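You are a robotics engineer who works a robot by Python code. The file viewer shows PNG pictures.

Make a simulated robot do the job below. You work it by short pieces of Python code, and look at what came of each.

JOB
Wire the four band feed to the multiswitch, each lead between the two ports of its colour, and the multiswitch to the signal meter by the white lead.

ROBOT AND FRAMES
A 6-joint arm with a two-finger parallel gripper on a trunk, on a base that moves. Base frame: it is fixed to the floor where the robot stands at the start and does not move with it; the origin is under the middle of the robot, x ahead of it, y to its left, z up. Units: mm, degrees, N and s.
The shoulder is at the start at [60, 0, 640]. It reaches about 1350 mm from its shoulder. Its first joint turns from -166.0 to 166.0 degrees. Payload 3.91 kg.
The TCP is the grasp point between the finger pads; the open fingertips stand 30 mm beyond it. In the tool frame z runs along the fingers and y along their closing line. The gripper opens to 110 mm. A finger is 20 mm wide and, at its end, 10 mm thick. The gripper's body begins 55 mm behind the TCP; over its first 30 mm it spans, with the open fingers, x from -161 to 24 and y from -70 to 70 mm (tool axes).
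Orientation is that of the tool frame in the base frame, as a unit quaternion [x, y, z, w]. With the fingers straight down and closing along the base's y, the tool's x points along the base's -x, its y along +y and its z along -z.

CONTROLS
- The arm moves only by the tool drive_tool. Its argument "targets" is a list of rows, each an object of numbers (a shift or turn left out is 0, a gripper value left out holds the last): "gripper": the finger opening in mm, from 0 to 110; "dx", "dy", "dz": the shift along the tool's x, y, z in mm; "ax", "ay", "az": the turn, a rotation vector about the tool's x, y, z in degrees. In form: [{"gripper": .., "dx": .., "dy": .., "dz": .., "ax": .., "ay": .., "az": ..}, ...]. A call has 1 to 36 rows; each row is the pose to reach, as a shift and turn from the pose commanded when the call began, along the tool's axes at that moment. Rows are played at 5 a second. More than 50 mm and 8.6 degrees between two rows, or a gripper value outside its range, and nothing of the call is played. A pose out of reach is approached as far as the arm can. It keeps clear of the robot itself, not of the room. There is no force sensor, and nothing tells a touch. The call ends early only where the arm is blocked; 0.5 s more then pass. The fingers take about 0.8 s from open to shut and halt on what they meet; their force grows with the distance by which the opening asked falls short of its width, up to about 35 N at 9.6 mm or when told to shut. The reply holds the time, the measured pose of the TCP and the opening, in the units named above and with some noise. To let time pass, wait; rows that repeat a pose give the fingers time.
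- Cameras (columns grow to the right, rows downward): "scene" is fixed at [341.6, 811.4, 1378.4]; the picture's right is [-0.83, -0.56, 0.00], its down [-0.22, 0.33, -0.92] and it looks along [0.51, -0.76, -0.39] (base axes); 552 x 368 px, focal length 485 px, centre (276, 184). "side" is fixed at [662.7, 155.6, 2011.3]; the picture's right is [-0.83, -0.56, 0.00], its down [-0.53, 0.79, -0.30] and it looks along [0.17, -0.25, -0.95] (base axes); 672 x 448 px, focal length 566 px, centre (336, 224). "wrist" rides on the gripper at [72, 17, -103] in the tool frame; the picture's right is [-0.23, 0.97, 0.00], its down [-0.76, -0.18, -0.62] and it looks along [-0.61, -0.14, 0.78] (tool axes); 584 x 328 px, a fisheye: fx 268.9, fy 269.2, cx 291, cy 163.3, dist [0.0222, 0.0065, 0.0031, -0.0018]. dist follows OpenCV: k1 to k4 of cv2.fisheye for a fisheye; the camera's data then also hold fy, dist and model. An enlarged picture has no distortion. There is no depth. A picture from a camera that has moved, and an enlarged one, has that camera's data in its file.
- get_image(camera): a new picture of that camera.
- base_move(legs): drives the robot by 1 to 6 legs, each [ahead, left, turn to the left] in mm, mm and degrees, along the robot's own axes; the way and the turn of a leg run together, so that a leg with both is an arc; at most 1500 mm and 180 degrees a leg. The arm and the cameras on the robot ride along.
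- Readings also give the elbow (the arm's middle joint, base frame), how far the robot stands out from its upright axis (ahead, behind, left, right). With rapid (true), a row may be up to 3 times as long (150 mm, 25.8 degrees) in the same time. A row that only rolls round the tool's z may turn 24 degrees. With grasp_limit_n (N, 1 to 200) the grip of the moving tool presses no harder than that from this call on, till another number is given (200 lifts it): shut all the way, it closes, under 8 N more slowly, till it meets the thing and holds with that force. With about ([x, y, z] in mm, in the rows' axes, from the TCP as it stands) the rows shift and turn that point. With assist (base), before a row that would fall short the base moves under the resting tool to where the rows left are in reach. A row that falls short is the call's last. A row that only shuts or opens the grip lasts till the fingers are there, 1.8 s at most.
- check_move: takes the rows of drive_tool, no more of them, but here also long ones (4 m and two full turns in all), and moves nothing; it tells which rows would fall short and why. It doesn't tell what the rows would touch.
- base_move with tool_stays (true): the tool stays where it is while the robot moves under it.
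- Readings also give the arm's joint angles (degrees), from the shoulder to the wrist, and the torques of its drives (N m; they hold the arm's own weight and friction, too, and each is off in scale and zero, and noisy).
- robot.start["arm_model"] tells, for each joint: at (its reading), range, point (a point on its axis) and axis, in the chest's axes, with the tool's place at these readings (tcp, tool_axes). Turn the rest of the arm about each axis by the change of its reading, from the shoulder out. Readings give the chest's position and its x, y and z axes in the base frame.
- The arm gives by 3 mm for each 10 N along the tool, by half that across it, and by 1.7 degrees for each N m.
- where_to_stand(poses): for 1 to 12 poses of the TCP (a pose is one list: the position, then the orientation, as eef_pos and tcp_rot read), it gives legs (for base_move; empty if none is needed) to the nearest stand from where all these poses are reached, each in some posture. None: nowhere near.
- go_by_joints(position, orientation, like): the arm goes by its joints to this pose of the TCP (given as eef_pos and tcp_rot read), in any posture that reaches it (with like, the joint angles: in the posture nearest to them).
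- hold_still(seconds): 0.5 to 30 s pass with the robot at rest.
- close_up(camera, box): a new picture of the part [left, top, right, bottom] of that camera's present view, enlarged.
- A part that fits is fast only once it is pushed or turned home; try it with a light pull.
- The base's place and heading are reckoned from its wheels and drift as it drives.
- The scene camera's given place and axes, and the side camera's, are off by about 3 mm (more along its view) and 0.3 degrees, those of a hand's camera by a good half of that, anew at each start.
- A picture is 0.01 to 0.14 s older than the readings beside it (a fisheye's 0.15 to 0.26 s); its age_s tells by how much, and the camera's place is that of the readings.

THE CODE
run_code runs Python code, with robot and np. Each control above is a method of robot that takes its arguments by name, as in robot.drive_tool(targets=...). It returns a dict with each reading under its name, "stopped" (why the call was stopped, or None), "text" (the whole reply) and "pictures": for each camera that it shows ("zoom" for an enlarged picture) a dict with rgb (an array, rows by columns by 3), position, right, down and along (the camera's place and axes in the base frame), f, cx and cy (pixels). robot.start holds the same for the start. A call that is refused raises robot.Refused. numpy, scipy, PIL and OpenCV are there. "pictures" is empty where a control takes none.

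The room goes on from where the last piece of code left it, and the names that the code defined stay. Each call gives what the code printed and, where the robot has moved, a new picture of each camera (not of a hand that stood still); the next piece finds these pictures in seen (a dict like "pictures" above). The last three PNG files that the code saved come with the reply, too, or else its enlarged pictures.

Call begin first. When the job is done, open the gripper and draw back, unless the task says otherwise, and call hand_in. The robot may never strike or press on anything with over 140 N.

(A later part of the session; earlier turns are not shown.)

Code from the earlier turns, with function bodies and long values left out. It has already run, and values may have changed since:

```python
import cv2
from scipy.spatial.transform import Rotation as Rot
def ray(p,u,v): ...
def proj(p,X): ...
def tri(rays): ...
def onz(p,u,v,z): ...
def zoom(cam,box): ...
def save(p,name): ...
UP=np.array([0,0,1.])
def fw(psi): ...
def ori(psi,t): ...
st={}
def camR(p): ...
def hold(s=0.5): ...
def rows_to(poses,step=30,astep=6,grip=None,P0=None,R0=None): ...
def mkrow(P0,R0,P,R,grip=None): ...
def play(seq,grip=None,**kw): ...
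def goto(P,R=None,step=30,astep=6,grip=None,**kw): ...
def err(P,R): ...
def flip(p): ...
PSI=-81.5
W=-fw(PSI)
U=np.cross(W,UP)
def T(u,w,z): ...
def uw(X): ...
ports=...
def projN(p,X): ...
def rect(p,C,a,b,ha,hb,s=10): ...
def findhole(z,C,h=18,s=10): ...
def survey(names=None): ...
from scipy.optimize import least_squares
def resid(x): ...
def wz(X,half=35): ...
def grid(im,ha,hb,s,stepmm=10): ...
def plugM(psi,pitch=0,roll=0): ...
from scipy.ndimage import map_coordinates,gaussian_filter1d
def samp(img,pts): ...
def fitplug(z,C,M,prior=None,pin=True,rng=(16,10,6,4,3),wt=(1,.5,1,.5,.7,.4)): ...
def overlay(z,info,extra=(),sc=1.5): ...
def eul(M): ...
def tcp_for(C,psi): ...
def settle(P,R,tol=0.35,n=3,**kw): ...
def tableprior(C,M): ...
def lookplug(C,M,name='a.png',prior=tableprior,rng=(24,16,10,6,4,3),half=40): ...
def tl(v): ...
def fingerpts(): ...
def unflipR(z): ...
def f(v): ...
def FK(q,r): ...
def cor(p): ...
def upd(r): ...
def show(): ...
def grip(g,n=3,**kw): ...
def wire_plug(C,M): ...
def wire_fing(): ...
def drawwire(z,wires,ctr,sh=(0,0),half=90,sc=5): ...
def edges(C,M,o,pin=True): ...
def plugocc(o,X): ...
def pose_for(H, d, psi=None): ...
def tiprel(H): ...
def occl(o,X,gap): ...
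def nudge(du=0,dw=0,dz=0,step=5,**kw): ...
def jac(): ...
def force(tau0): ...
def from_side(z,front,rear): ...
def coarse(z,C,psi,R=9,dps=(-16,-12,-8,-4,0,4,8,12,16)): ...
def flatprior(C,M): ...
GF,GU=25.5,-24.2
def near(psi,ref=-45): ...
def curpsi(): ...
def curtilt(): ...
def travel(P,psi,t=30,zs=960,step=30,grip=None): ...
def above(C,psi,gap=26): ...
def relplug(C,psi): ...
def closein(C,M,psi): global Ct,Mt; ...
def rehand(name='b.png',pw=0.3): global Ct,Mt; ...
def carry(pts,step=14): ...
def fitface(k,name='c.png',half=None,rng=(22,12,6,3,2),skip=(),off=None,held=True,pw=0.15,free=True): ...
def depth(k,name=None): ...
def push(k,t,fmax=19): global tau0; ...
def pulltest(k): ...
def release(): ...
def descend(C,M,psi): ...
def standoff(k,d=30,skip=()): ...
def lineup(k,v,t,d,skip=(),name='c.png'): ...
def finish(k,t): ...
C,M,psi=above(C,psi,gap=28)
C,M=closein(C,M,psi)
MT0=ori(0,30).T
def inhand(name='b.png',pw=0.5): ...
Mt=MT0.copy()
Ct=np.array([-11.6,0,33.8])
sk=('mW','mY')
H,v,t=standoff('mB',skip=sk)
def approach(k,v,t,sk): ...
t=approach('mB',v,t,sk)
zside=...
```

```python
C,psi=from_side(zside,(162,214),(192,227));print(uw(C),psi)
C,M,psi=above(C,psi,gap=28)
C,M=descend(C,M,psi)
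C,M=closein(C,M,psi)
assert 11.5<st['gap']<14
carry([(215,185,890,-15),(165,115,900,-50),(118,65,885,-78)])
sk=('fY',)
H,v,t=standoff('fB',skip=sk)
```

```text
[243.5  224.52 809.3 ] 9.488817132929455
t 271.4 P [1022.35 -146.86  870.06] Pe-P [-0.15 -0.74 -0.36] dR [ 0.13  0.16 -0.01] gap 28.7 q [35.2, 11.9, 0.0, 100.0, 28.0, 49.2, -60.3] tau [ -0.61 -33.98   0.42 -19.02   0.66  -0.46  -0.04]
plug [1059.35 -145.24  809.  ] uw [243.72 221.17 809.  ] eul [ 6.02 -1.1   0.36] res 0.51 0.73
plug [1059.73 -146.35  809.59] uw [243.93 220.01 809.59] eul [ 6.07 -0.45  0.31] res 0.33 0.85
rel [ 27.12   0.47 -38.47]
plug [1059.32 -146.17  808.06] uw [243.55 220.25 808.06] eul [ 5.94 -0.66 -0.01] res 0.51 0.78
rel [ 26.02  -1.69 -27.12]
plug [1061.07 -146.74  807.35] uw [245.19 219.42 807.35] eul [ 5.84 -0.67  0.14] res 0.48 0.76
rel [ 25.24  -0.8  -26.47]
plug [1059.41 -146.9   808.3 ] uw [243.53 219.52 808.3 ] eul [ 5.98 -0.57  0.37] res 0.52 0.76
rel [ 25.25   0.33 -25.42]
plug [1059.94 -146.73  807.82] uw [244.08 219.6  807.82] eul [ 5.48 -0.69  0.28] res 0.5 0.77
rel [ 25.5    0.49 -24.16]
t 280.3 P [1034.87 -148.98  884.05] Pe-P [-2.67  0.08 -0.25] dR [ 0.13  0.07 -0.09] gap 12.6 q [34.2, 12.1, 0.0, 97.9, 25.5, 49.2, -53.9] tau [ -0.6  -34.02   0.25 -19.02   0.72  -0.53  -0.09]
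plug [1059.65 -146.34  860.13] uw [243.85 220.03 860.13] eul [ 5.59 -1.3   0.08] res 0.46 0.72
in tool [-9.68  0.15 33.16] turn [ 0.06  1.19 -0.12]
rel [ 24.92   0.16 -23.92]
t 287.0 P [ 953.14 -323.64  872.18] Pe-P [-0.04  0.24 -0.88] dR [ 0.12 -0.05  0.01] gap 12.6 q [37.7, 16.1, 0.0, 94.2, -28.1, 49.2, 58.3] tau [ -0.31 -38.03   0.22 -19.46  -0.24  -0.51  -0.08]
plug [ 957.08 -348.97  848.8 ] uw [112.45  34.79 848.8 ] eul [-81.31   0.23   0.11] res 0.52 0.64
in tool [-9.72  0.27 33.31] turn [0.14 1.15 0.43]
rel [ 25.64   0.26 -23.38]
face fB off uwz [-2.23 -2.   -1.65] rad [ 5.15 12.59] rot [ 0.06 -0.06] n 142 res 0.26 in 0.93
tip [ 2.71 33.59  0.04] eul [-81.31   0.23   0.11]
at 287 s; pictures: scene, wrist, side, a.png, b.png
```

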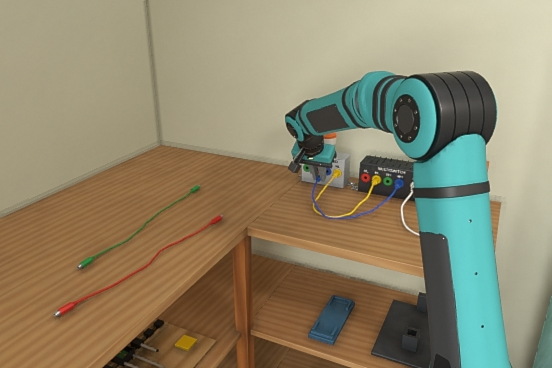

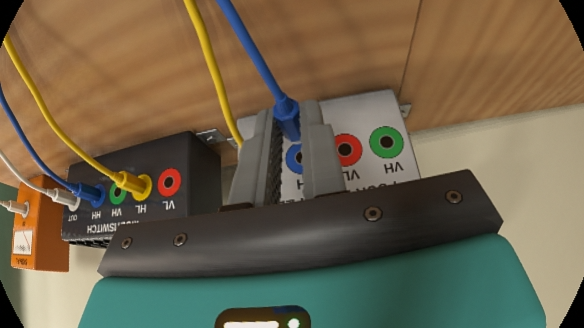

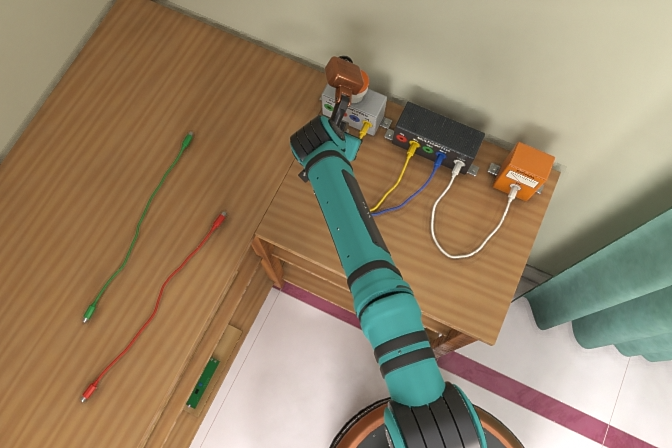

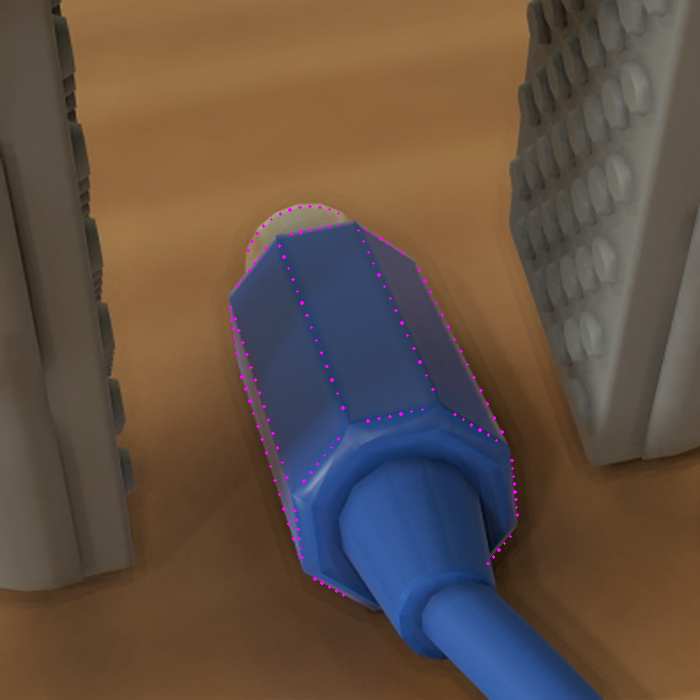

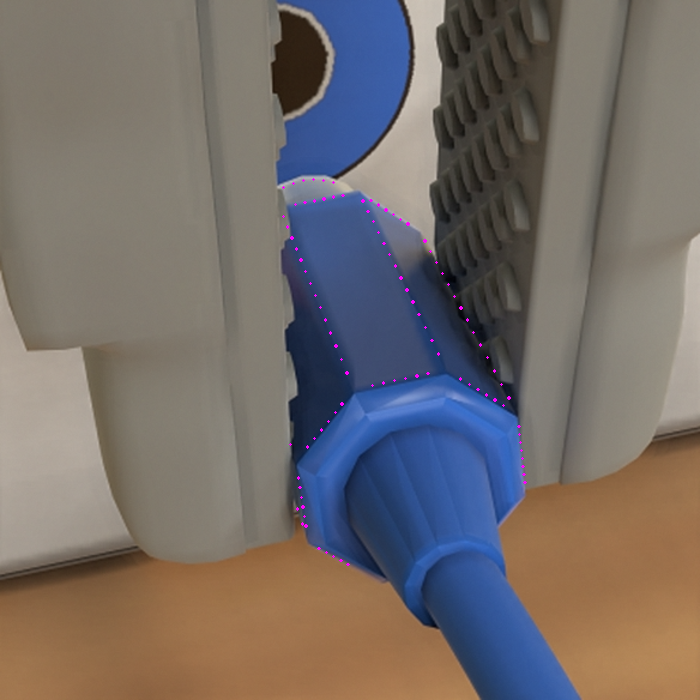

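```python
t=approach('fB',v,t,sk)
if finish('fB',t):
    travel(T(-150,170,1000),PSI,zs=1000);hold()
    zside=zoom('side',[150,110,450,310]);save(zside,'a.png')
```

```text
face fB off uwz [-1.3  -1.18 -1.63] rad [ 5.15 12.59] rot [-0.06 -0.03] n 138 res 0.27 in 0.88
tip [0.42 7.42 0.87] eul [-81.23   0.21   0.1 ]
face fB off uwz [-1.89 -2.4  -2.05] rad [ 5.15 12.6 ] rot [-0.16  0.12] n 141 res 0.27 in 0.88
tip [-0.09  3.66 -1.05] eul [-81.33   0.26   0.02]
face fB off uwz [-2.11 -1.21 -2.03] rad [ 5.16 12.61] rot [-0.11  0.1 ] n 136 res 0.26 in 0.88
tip [-0.75  4.08  1.29] eul [-81.31   0.2   -0.02]
d 1.05 [-1.44 -2.94  0.69] [109.46  27.42 871.2 ]
d 1.95 [ 0.3  -4.71 -0.22] [109.43  25.91 871.2 ]
d 2.9 [ 0.73 -7.82  2.28] [109.12  23.83 870.5 ]
d 4.55 [ 0.66 -9.65  3.45] [109.28  22.9  872.7 ]
d 7.35 [-0.76 -7.25  3.07] [110.31  19.61 871.4 ]
d 8.55 [  2.57 -13.5    5.4 ] [109.16  18.67 872.4 ]
d 8.95 [  1.49 -16.38   5.74] [109.14  18.57 872.5 ]
d 9.05 [  0.96 -19.74   6.23] [109.13  18.47 872.7 ]
plug [ 962.17 -392.06  849.58] uw [111.13  -8.58 849.58] eul [-81.68  -0.74   0.  ] res 0.53 0.68
in tool [-9.86  0.15 33.25] turn [0.03 0.72 0.07]
rel [ 25.16   0.14 -23.87]
depth 9.5
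pull 4 9.45 [ -0.37 -12.58   4.16] [109.03  18.49 872.5 ]
pull 6 9.55 [-1.88 -6.98  3.37] [109.06  18.69 872.4 ]
pull 7 9.5 [-3.36 -2.86  2.79] [108.98  18.8  872.2 ]
pull 8 9.35 [-3.49  0.18  3.72] [108.89  18.91 872.1 ]
pull 9 12.95 [-3.65  1.38  3.09] [108.91  19.01 872.1 ]
pull 10 9.25 [-3.94  6.59  1.59] [108.84  19.22 871.9 ]
re 9.05 [-3.74 -2.95  2.54]
at 307 s; pictures: scene, wrist, side, b.png, c.png, a.png
```

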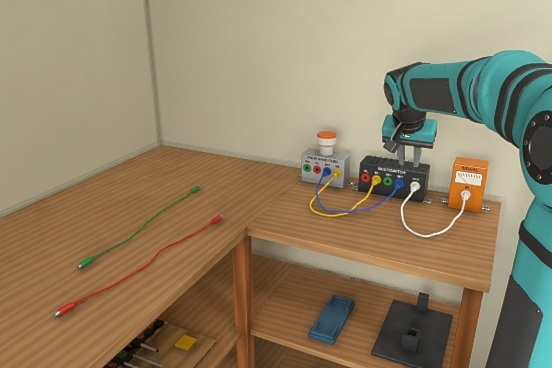

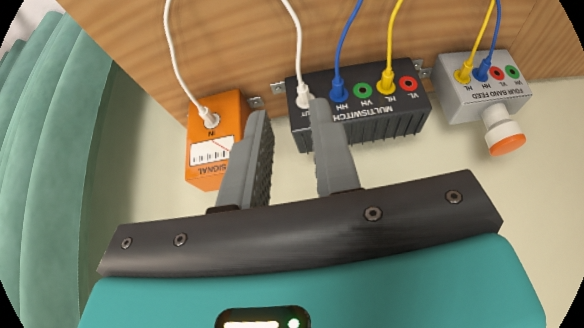

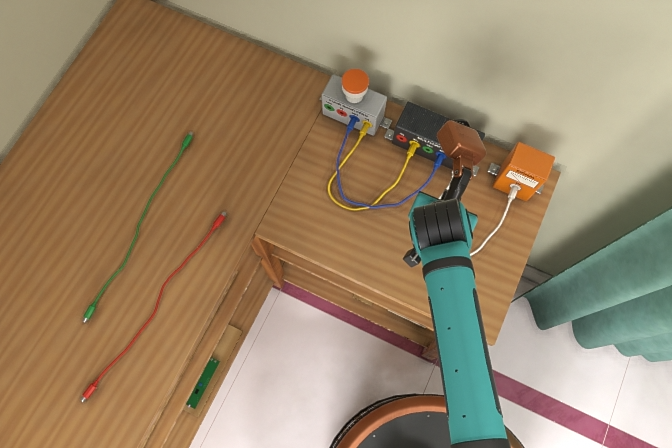

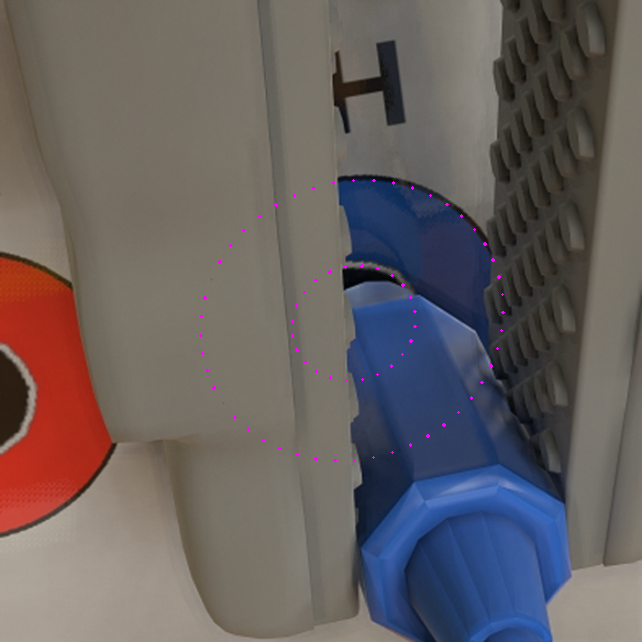

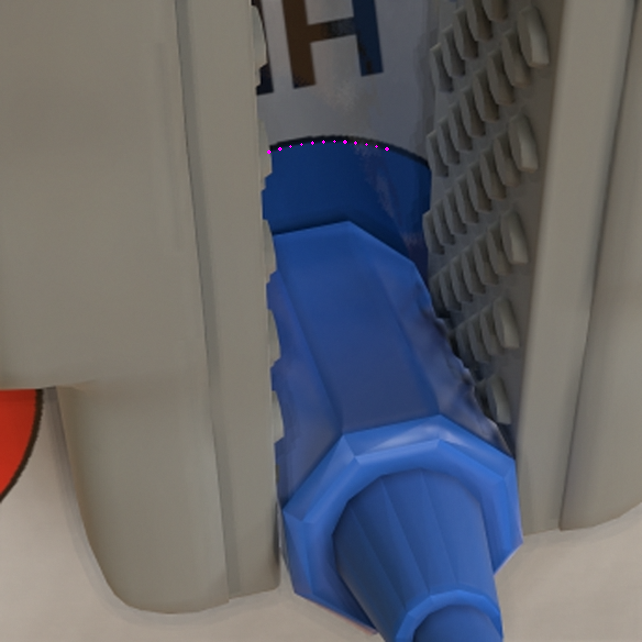

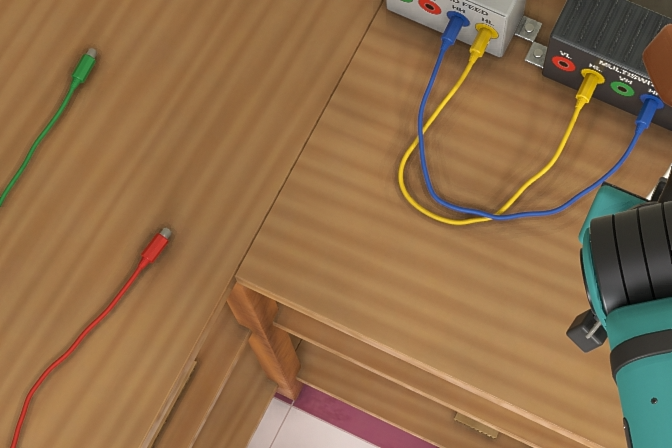

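```python
C,psi=from_side(zside,(162,237),(148,256));print(uw(C),psi)
C,M,psi=above(C,psi,gap=28)
C,M=descend(C,M,psi)
C,M=closein(C,M,psi)
assert 11.5<st['gap']<14
carry([(310,200,870,-85),(300,110,880,-115),(240,100,905,-150)],step=16);hold()
```

```text
[282.79 319.56 809.3 ] -88.65762046000387
t 312.0 P [1081.57   -4.84  874.99] Pe-P [-1.57 -0.16 -1.59] dR [ 0.16 -0.21  0.08] gap 28.5 q [10.6, 15.7, 0.0, 94.3, -32.0, 66.5, 89.8] tau [ -0.61 -37.34   0.02 -18.97  -0.44  -0.11  -0.06]
plug [1085.53  -43.18  809.76] uw [284.7  318.23 809.76] eul [-90.3   -0.9   -0.41] res 0.64 0.85
plug [1085.66  -43.55  808.94] uw [284.76 317.85 808.94] eul [-90.19  -0.27   1.43] res 0.45 0.88
rel [ 26.08  -1.91 -40.27]
plug [1086.19  -45.17  807.05] uw [285.06 316.17 807.05] eul [-90.09  -0.02   2.04] res 0.47 0.8
rel [ 24.93  -0.33 -27.93]
plug [1085.47  -43.75  807.16] uw [284.55 317.68 807.16] eul [-90.08  -0.13   1.93] res 0.43 0.84
rel [ 25.13  -0.66 -26.35]
plug [1085.35  -42.76  806.21] uw [284.58 318.68 806.21] eul [-90.06  -0.02   1.92] res 0.49 0.81
rel [ 24.8   -0.21 -25.45]
plug [1085.33  -44.17  808.05] uw [284.35 317.28 808.05] eul [-90.07   0.01   1.95] res 0.47 0.76
rel [ 25.56   0.08 -24.32]
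t 321.3 P [1087.51  -18.04  886.16] Pe-P [-1.31 -0.36 -3.06] dR [ 0.16 -0.15  0.13] gap 12.4 q [11.5, 16.3, 0.0, 92.1, -31.8, 67.8, 89.6] tau [ -0.38 -38.23   0.43 -18.63  -0.52  -0.13  -0.04]
plug [1087.41  -43.81  862.33] uw [286.47 317.34 862.33] eul [-90.87  -0.58   0.18] res 0.49 0.67
in tool [-10.36  -0.02  33.53] turn [ 0.03  0.63 -0.57]
rel [ 25.77   0.02 -23.83]
at 327 s; pictures: scene, wrist, side, a.png, b.png
```

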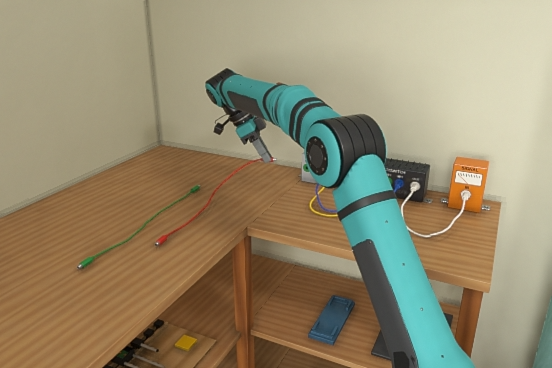

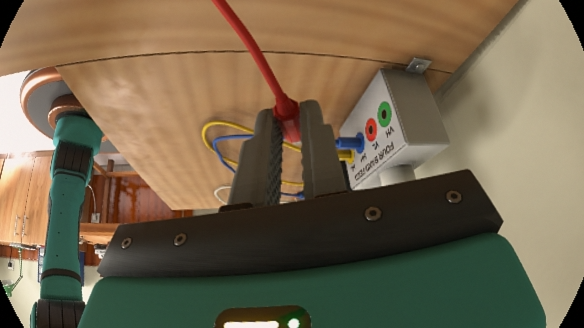

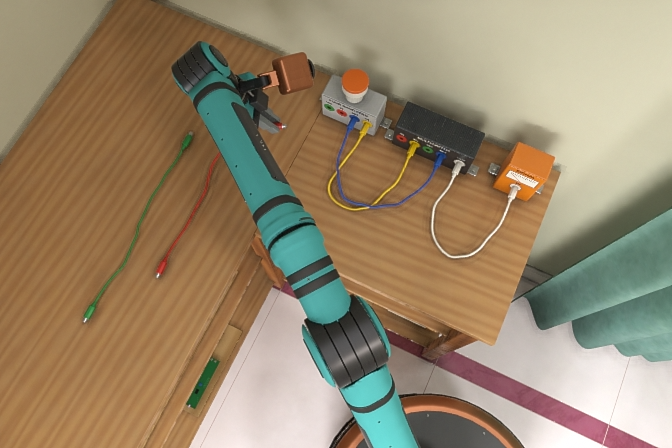

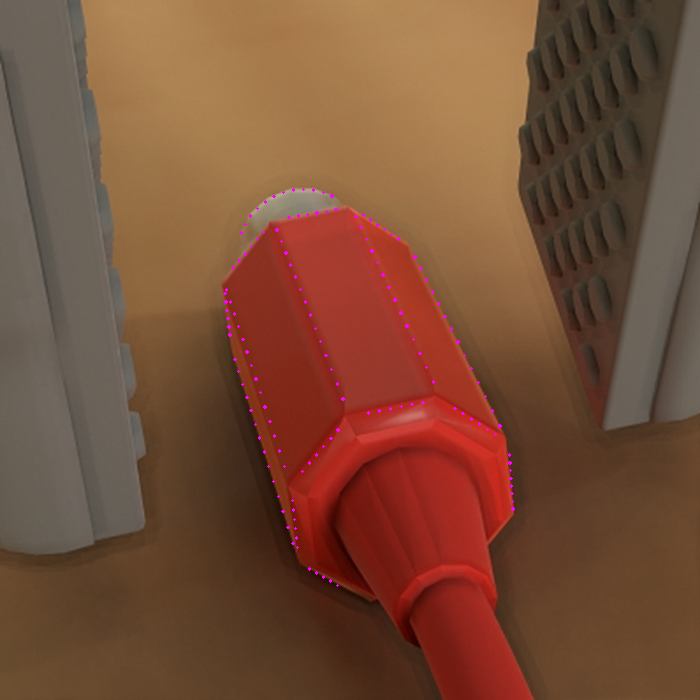

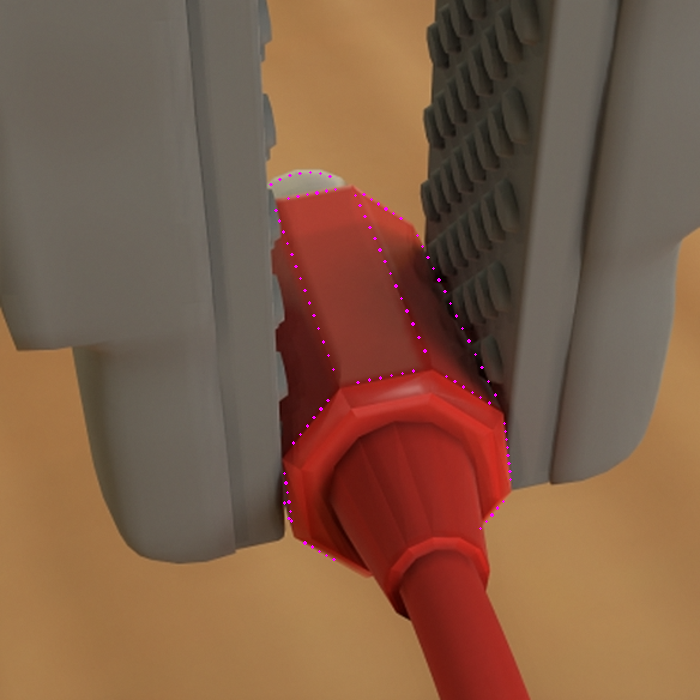

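```python
carry([(140,100,925,-155),(50,95,925,-140),(5,75,910,-105),(-3,58,885,-83)],step=14)
sk=('mW','mY','mB')
H,v,t=standoff('mR',skip=sk)
```

```text
t 335.4 P [ 839.65 -342.71  874.06] Pe-P [-1.85  0.31 -1.16] dR [ 0.16 -0.1  -0.02] gap 12.4 q [45.3, 9.5, 0.0, 102.8, -24.4, 44.3, 49.1] tau [ -0.5  -31.89   0.06 -18.89  -0.12  -0.61  -0.07]
plug [ 843.8  -369.36  850.09] uw [ -2.59  31.36 850.09] eul [-81.08   0.96  -0.23] res 0.39 0.85
in tool [-11.02  -0.17  34.36] turn [-0.31 -0.37 -0.24]
rel [ 26.97  -0.15 -23.97]
face mR off uwz [-1.24 -0.57 -0.88] rad [ 5.15 12.62] rot [-0.1   0.11] n 88 res 0.2 in 0.93
tip [ 3.73 28.74  1.15] eul [-81.08   0.96  -0.23]
at 335 s; pictures: scene, wrist, side, b.png
```

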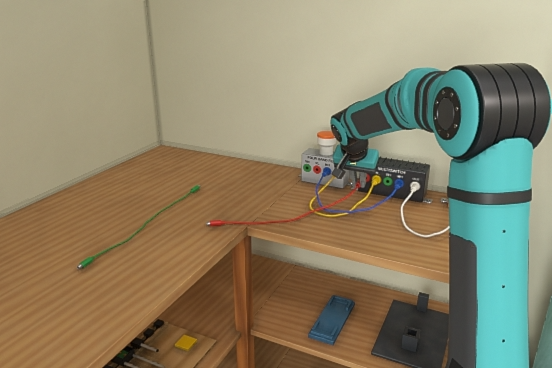

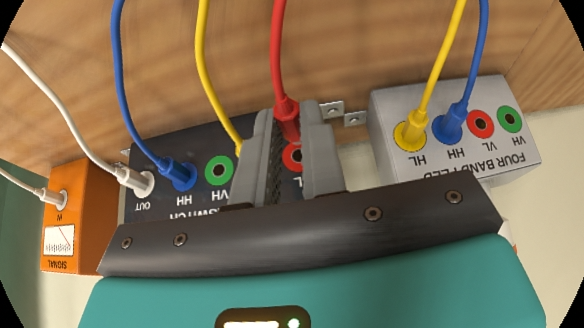

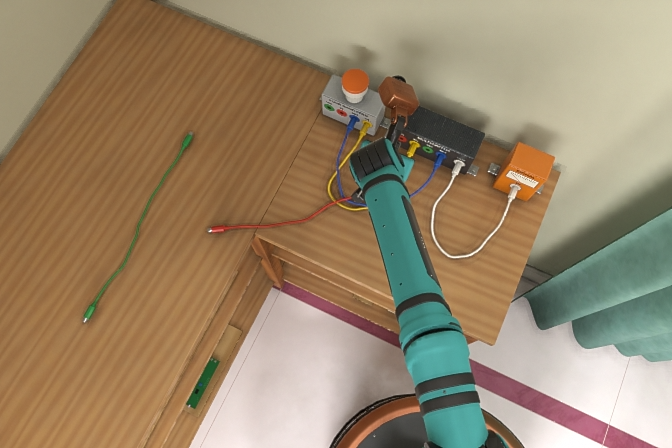

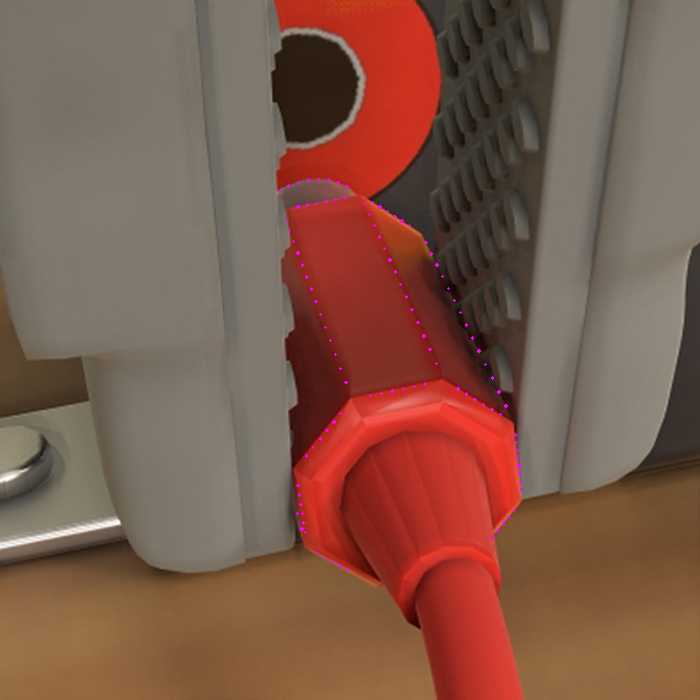

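```python
t=approach('mR',v,t,sk)
if finish('mR',t):
    travel(T(-150,170,1000),PSI,zs=1000);hold()
    zside=zoom('side',[190,110,430,270]);save(zside,'a.png')
```

```text
face mR off uwz [-1.51 -0.55 -0.84] rad [ 5.15 12.63] rot [-0.23  0.11] n 85 res 0.19 in 0.93
tip [-1.   10.15 -0.88] eul [-81.14   1.05  -0.19]
face mR off uwz [-1.53  0.48 -1.72] rad [ 5.14 12.61] rot [-0.22  0.04] n 80 res 0.31 in 0.9
tip [0.57 3.41 1.02] eul [-81.1    0.98  -0.2 ]
face mR off uwz [-2.32 -0.51 -0.89] rad [ 5.15 12.62] rot [-0.28  0.12] n 81 res 0.27 in 0.89
tip [-0.47  3.82 -0.73] eul [-81.15   1.08  -0.22]
d 0.5 [-0.09 -1.41 -1.3 ] [ -7.86  29.28 871.7 ]
d 1.35 [-1.46 -3.27 -1.24] [ -8.51  26.95 871.7 ]
d 3.25 [ 0.56 -5.13 -1.01] [ -7.92  28.18 870.7 ]
d 4.3 [ 0.73 -8.14 -2.31] [ -8.19  26.4  870.7 ]
d 6.4 [-0.3  -7.57 -0.9 ] [ -8.31  22.88 871.4 ]
d 7.75 [-0.37 -7.16 -0.67] [ -8.32  22.78 871.4 ]
d 8.25 [  2.23 -11.54  -0.37] [ -8.88  20.44 871.2 ]
d 9.1 [  2.9  -18.58  -0.08] [ -8.81  20.22 871.4 ]
d 9.35 [  2.09 -22.23  -0.53] [ -8.72  20.11 871.5 ]
plug [ 845.02 -406.47  849.67] uw [ -6.87  -5.52 849.67] eul [-81.26  -0.45  -0.1 ] res 0.12 0.88
in tool [-10.34   0.03  33.36] turn [-0.03  0.11 -0.25]
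rel [ 25.5    0.01 -23.87]
depth 9.4
pull 4 9.55 [  0.4  -16.35   0.54] [ -8.82  20.13 871.5 ]
pull 6 9.5 [-0.38 -9.72 -2.05] [ -8.89  20.34 871.2 ]
pull 7 9.35 [-1.04 -6.55 -2.32] [ -8.99  20.35 871.1 ]
pull 8 9.3 [-0.72 -2.74 -1.57] [ -8.96  20.55 871.  ]
pull 9 9.25 [-0.79 -2.21 -1.31] [ -8.96  20.55 871.  ]
pull 10 9.25 [-0.65  2.14 -1.45] [ -8.95  20.65 870.9 ]
re 9.05 [-2.12 -6.54 -2.89]
at 354 s; pictures: scene, wrist, side, b.png, c.png, a.png
```

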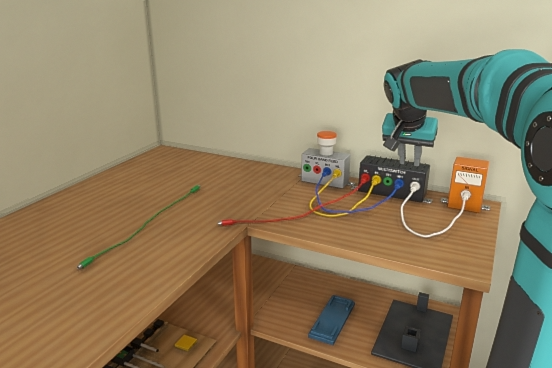

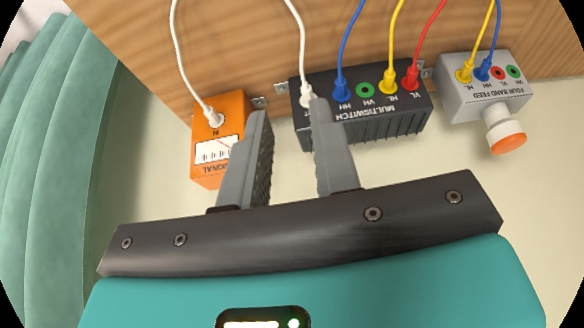

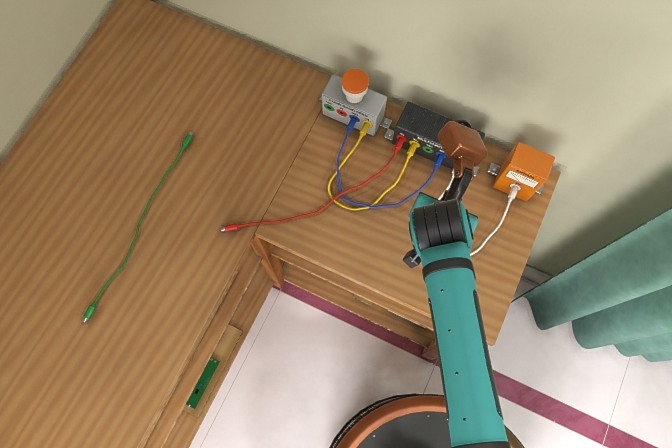

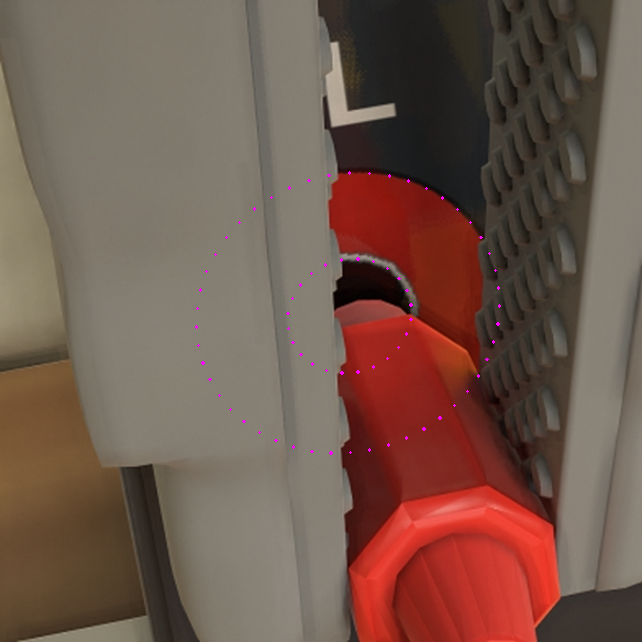

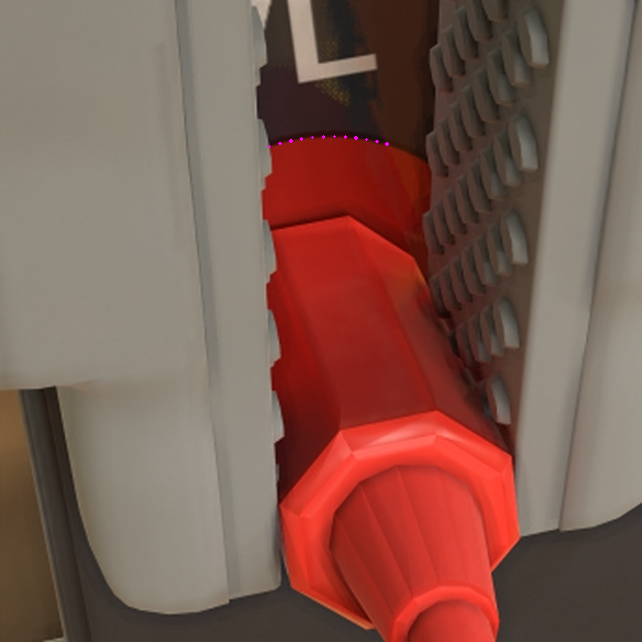

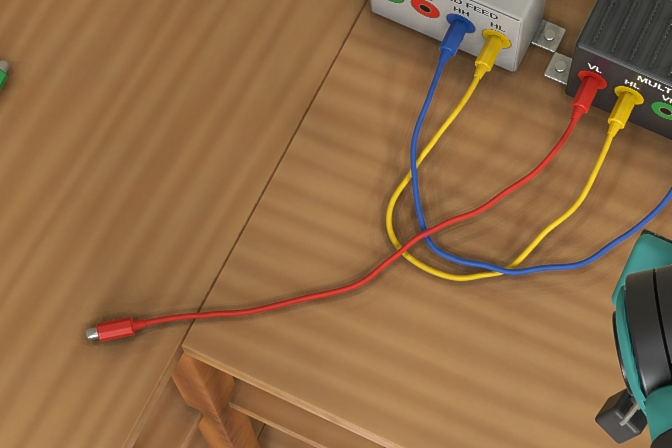

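```python
def closein(C,M,psi,back=0):
    global Ct,Mt
    for i in range(3):
        e=relplug(C,psi)-[GF,0,GU-0.5]
        if abs(e[0])<1.0 and abs(e[1])<1.2 and abs(e[2])<0.8: break
        goto(st['P']+fw(psi)*e[0]+fw(psi+90)*e[1]+UP*e[2]*0.85,st['R'],step=4)
        C,M=lookplug(C,M,None,flatprior,rng=(22,14,8,5,3));print('rel',relplug(C,psi))
    Ct=st['R'].T@(C-st['P']);Ct[1]=0;Mt=MT0.copy()
    grip(16,2);grip(0,3)
    goto(st['P']+UP*20-fw(psi)*back*.4,st['R'],step=7);goto(st['P']+UP*35-fw(psi)*back*.6,st['R'],step=12);hold();show()
    return rehand()
C,psi=from_side(zside,(98,333),(133,326));print(uw(C),psi)
C,M,psi=above(C,psi,gap=28)
C,M=descend(C,M,psi)
C,M=closein(C,M,psi,back=14)
assert 11.5<st['gap']<14
carry([(250,265,885,20),(220,170,895,-20),(175,100,900,-60),(148,62,885,-80)])
sk=('fY','fB')
H,v,t=standoff('fR',skip=sk)
```

```text
[261.96 344.53 809.3 ] 45.905535726921066
t 360.2 P [1034.    -43.87  872.2 ] Pe-P [-0.8  -1.33 -2.4 ] dR [ 0.03  0.21 -0.03] gap 28.7 q [30.1, 12.7, 0.0, 98.7, 32.6, 64.5, -90.0] tau [ -0.48 -34.83   0.34 -18.69   0.89  -0.04  -0.04]
plug [1061.26  -24.22  810.22] uw [263.49 340.57 810.22] eul [45.69 -0.77 -2.61] res 0.5 0.86
plug [1059.72  -25.19  809.27] uw [261.83 339.84 809.27] eul [45.6  -1.36 -2.96] res 0.54 0.83
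rel [ 26.87   0.14 -37.22]
plug [1061.37  -24.68  808.24] uw [263.54 340.11 808.24] eul [45.83 -0.8  -1.21] res 0.68 0.62
rel [ 27.26   0.35 -26.96]
plug [1060.1   -26.72  809.51] uw [261.97 338.28 809.51] eul [45.26 -2.04 -2.14] res 0.64 0.83
rel [ 23.08   0.41 -24.39]
plug [1059.53  -26.78  809.74] uw [261.41 338.3  809.74] eul [45.11 -2.28 -2.24] res 0.57 0.81
rel [ 23.55   0.28 -24.06]
plug [1061.68  -25.38  808.78] uw [263.74 339.36 808.78] eul [45.85 -0.63 -1.61] res 0.67 0.62
rel [ 28.9   -1.4  -26.57]
t 369.7 P [1028.95  -56.8   891.61] Pe-P [-1.15  0.5  -2.11] dR [-0.1   0.05  0.12] gap 12.5 q [31.1, 12.5, 0.0, 97.0, 32.1, 66.8, -89.6] tau [ -0.43 -34.59   0.24 -18.61   0.92  -0.13  -0.11]
plug [1050.83  -34.65  864.23] uw [251.64 331.8  864.23] eul [45.86 -0.01  0.66] res 0.6 0.74
in tool [-13.17  -0.19  39.32] turn [0.76 0.16 0.06]
rel [ 31.13  -0.23 -27.39]
t 378.9 P [ 984.34 -315.05  878.37] Pe-P [-0.74  0.85 -2.27] dR [0.04 0.   0.02] gap 12.5 q [36.0, 17.9, 0.0, 90.8, -26.1, 51.8, 57.9] tau [ -0.51 -39.69   0.51 -19.42  -0.27  -0.51  -0.04]
plug [ 989.06 -345.61  850.9 ] uw [144.58  33.38 850.9 ] eul [-81.29  -0.39   1.05] res 0.46 0.85
in tool [-13.12   0.05  39.22] turn [0.69 0.29 0.33]
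rel [ 30.93   0.17 -27.46]
face fR off uwz [-2.03 -2.75 -0.98] rad [ 5.13 12.57] rot [-0.23 -0.03] n 66 res 0.17 in 0.94
tip [ 2.64 32.93  1.24] eul [-81.29  -0.39   1.05]
at 379 s; pictures: scene, wrist, side, a.png, b.png
```

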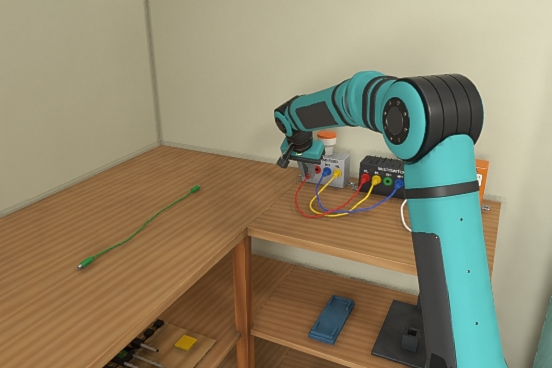

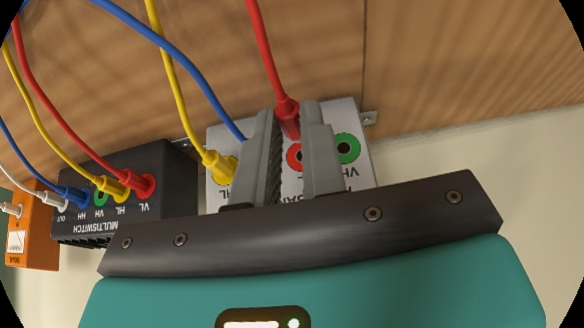

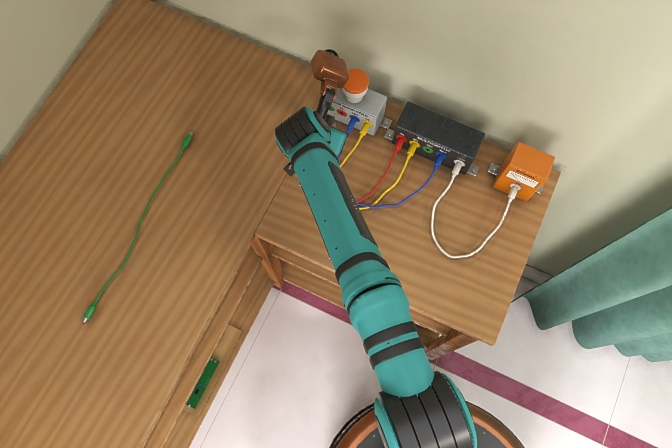

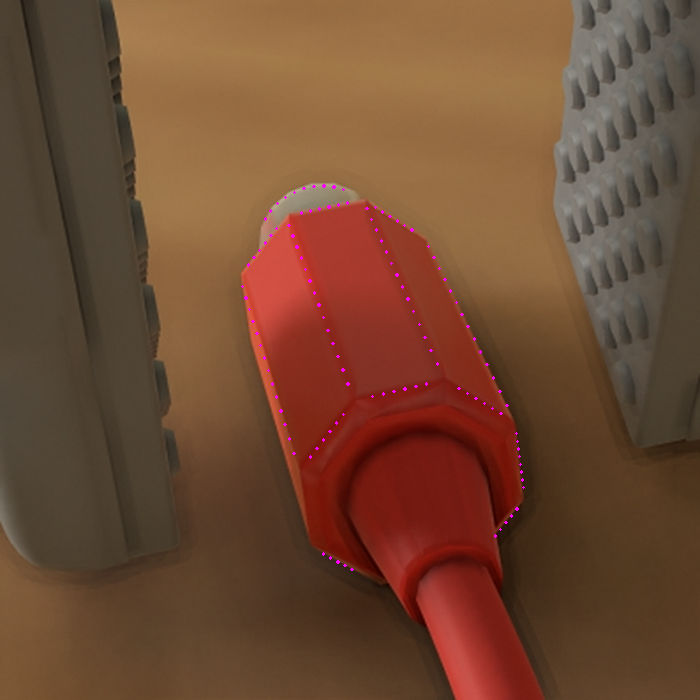

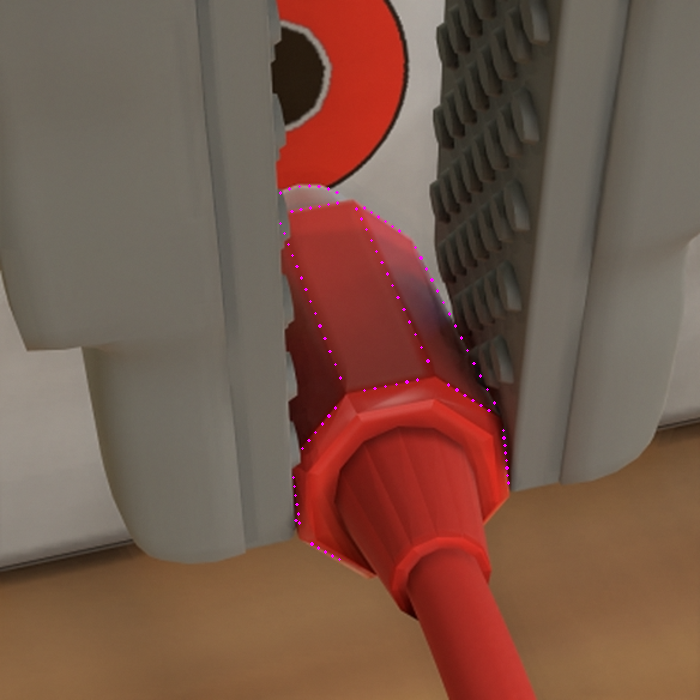

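```python
t=approach('fR',v,t,sk)
if finish('fR',t):
    travel(T(-50,170,1000),PSI,zs=1000);hold()
    zside=zoom('side',[150,90,390,250]);save(zside,'a.png')
```

```text
face fR off uwz [-2.16 -2.92 -1.32] rad [ 5.13 12.61] rot [-0.27  0.04] n 68 res 0.27 in 0.93
tip [-0.73  8.08 -0.86] eul [-81.25  -0.4    1.08]
face fR off uwz [-0.58 -2.01 -1.84] rad [ 5.13 12.6 ] rot [-0.28 -0.05] n 66 res 0.25 in 0.88
tip [ 0.41  3.68 -0.82] eul [-81.2   -0.51   1.07]
d 0.85 [-0.13 -1.46  2.69] [141.42  31.54 876.  ]
d 2.25 [ 0.7  -2.96  1.84] [140.81  30.22 876.3 ]
d 3.5 [ 2.12 -5.79  2.82] [140.78  29.31 876.4 ]
d 4.55 [ 2.67 -7.74  3.06] [140.52  26.93 876.1 ]
d 6.35 [ 0.38 -6.29  4.13] [141.9  25.3 875.1]
d 8.5 [ 0.38 -7.89  3.54] [141.42  23.45 876.7 ]
d 9.4 [  2.47 -11.62   5.71] [141.03  22.2  875.2 ]
d 9.95 [  1.52 -14.58   4.42] [141.03  22.2  875.3 ]
d 9.75 [  2.57 -21.75   4.6 ] [141.1   21.99 875.5 ]
plug [ 992.87 -385.99  849.15] uw [142.38  -7.11 849.15] eul [-81.79  -2.35   0.78] res 0.44 0.85
in tool [-12.49   0.1   38.46] turn [ 0.68  1.14 -0.05]
rel [ 29.47   0.14 -27.69]
depth 9.55
pull 4 9.95 [  0.3  -13.83   5.47] [141.11  22.08 875.4 ]
pull 6 9.9 [-0.27 -8.8   4.13] [141.03  22.2  875.2 ]
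pull 7 9.8 [ 0.37 -5.47  3.72] [141.04  22.3  875.1 ]
pull 8 9.75 [-0.55 -2.73  3.38] [141.06  22.4  874.9 ]
pull 9 9.75 [-2.3   0.37  2.83] [140.98  22.51 874.8 ]
pull 10 9.75 [-2.39  3.89  1.95] [140.79  22.64 874.7 ]
re 9.65 [-0.17 -5.44  2.88]
at 397 s; pictures: scene, wrist, side, b.png, c.png, a.png
```

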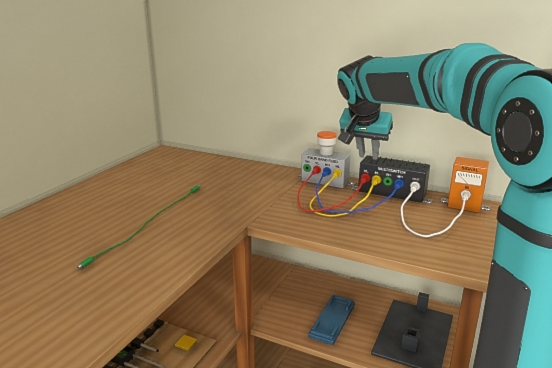

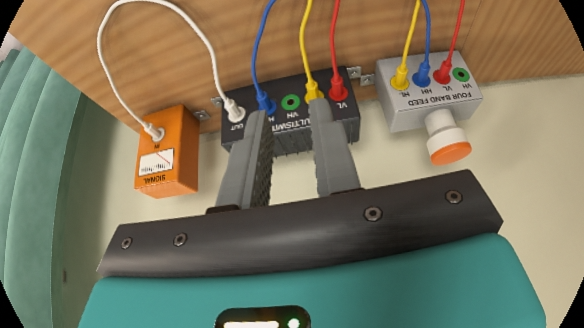

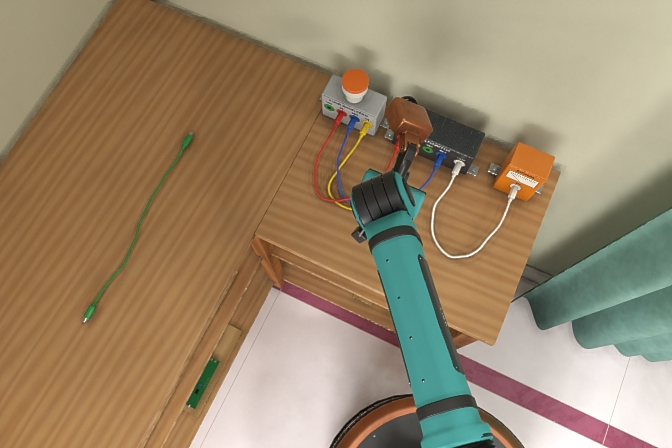

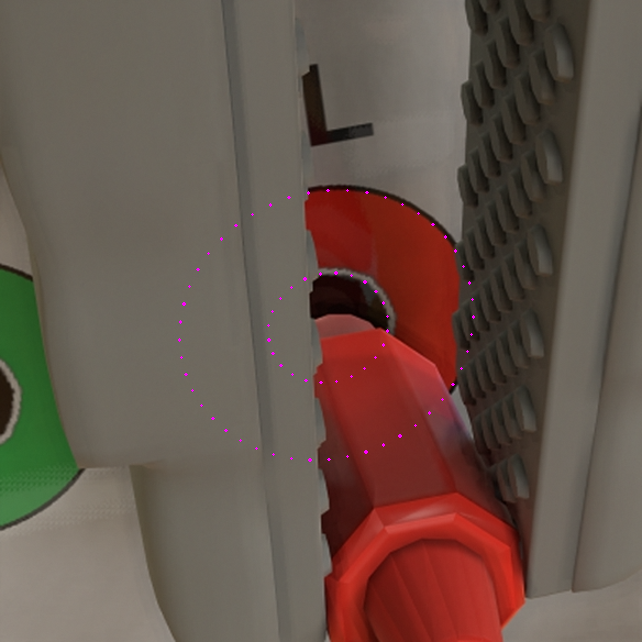

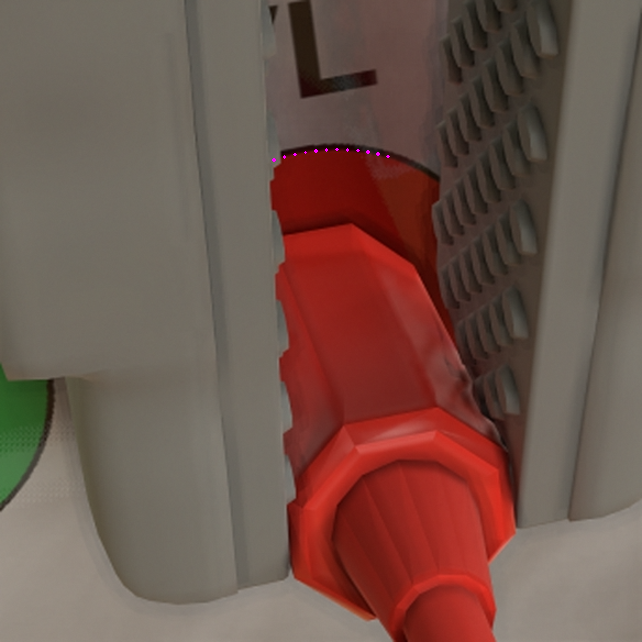

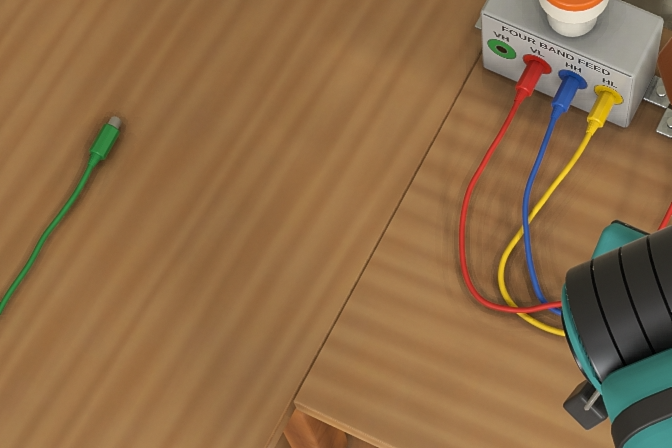

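```python
def fitface(k,name='c.png',half=None,rng=(22,12,6,3,2),skip=(),off=None,held=True,pw=0.15,free=True):
    ks=[j for j in ports if j[0]==k[0]]
    zs_=[wz(ports[j],40) for j in ks];o=zs_[0]['position']
    imgs=[cv2.GaussianBlur(z['rgb'].astype(np.float32),(0,0),0.8) for z in zs_]
    x=np.zeros(7);x[:3]=0 if off is None else off;r0=np.array([5.15,12.61])
    a=np.concatenate([np.linspace(0,2*np.pi,24,endpoint=False),np.linspace(0,2*np.pi,72,endpoint=False)]);ty0=np.array([0]*24+[1]*72)
    E0=np.cos(a)[:,None]*U+np.sin(a)[:,None]*UP
    def pts(x,j,E,ty):
        Y=ports[j]-ports[k]+E*(r0+x[3:5])[ty][:,None]
        return ports[k]+x[:3]+Y+np.cross(np.radians(x[5]*UP+x[6]*W),Y)
    def seatocc(X,v):
        hit=np.zeros(len(X),bool);B=np.column_stack([U,W,UP])
        for j in skip:
            ol=B.T@(o-ports[j]-v);D=(X-ports[j]-v)@B-ol
            t1=(np.array([-8.5,-1,-8.5])-ol)/D;t2=(np.array([8.5,45,8.5])-ol)/D;tn=np.minimum(t1,t2).max(1);tf=np.maximum(t1,t2).min(1);hit|=(tn<tf)&(tn<1)
        return hit
    for kk in rng:
        dat=[]
        for j,z,img in zip(ks,zs_,imgs):
            X=pts(x,j,E0,ty0);uv=projN(z,X)
            ok=~occl(o,X,st['gap']-1.0)&(uv>6).all(1)&(uv<578).all(1)&~seatocc(X,x[:3])
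            if held: ok&=~plugocc(o,X)
            if not ok.any(): continue
            X,E,ty,uv=X[ok],E0[ok],ty0[ok],uv[ok]
            t=projN(z,X+.1*np.cross(W,E))-uv;t/=np.linalg.norm(t,axis=1)[:,None];n=np.stack([-t[:,1],t[:,0]],1)
            n*=np.sign(((projN(z,X+.1*E)-uv)*n).sum(1))[:,None]
            k2=kk*1.3;ss=np.arange(-k2-2,k2+2.1,.25)
            pr=samp(img,uv[:,None]+n[:,None]*ss[None,:,None]).max(2)
            g=gaussian_filter1d(pr,2,axis=1,order=1)*4*(1-2*ty)[:,None]
            i=(np.clip(g,0,None)*np.exp(-.5*(ss/(1.5*k2))**2)).argmax(1);gm=g[np.arange(len(i)),i]
            dat.append((j,z,E,ty,uv+n*ss[i][:,None],n,np.clip(gm/15,0,1)))
        def errs(x): return np.concatenate([((projN(z,pts(x,j,E,ty))-tg)*n).sum(1) for j,z,E,ty,tg,n,w in dat])
        w=np.concatenate([d[-1] for d in dat]);sc=max(.6,kk/3)
        def f(x):
            e=errs(x);return np.concatenate([np.sign(e)*sc*np.sqrt(np.log1p((e/sc)**2))*w,[x[:3]@W*pw*max(1,kk/2)],x[3:5]*(20 if free and kk<8 else 100),x[5:]*(2 if kk<12 else 50)])
        x=least_squares(f,x).x
    e=errs(x);v=x[:3]
    print('face',k,'off uwz',np.array([v@U,v@W,v[2]]),'rad',r0+x[3:5],'rot',x[5:],'n',len(e),'res',np.round(np.median(abs(e)),2),'in',np.round(np.mean(abs(e)<1.2),2))
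    if name:
        z=zs_[ks.index(k)];save(overlay(z,dict(uv=projN(z,pts(x,k,E0,ty0))),sc=1.1),name)
    return ports[k]+v,v
C,psi=from_side(zside,(113,128),(98,155));print(uw(C),psi)
C,M,psi=above(C,psi,gap=28)
C,M=descend(C,M,psi)
C,M=closein(C,M,psi)
assert 11.5<st['gap']<14
carry([(430,125,880,-115),(330,110,910,-150),(150,110,935,-160),(20,110,935,-150)],step=16);hold()
```

```text
[445.84 180.47 809.3 ] -79.17982524051814
t 403.9 P [1258.87 -120.66  874.07] Pe-P [-0.17 -0.44 -2.97] dR [ 0.29 -0.12  0.01] gap 28.4 q [15.9, 34.0, 0.0, 66.0, -28.6, 67.4, 70.9] tau [ -0.66 -52.55   0.13 -19.5   -0.47  -0.37  -0.06]
plug [1267.04 -159.83  809.51] uw [446.97 176.04 809.51] eul [-80.28  -0.05   1.86] res 0.47 0.96
plug [1267.77 -160.65  807.65] uw [447.57 175.12 807.65] eul [-80.26  -0.05   2.22] res 0.51 0.83
rel [ 28.64   0.66 -37.14]
plug [1266.98 -160.7   807.22] uw [446.78 175.18 807.22] eul [-80.28  -0.03   2.27] res 0.5 0.8
rel [ 25.36   0.59 -26.13]
plug [1268.24 -159.97  806.1 ] uw [448.14 175.73 806.1 ] eul [-80.12  -0.1    2.18] res 0.53 0.81
rel [ 25.23   0.63 -26.04]
plug [1268.37 -160.06  808.83] uw [448.25 175.62 808.83] eul [-80.35  -0.17   2.11] res 0.56 0.82
rel [ 25.11  -0.13 -24.48]
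t 412.7 P [1264.71 -135.27  886.77] Pe-P [-2.81  0.97 -1.67] dR [ 0.12 -0.22 -0.09] gap 12.4 q [16.6, 35.2, 0.0, 62.6, -28.1, 69.9, 70.0] tau [ -0.31 -53.58   0.32 -19.62  -0.4   -0.37  -0.06]
plug [1269.14 -160.28  862.76] uw [448.98 175.28 862.76] eul [-80.17  -1.29   0.19] res 0.51 0.71
in tool [-10.09   0.23  33.46] turn [0.49 1.14 0.03]
rel [ 25.4    0.14 -24.  ]
at 422 s; pictures: scene, wrist, side, a.png, b.png
```

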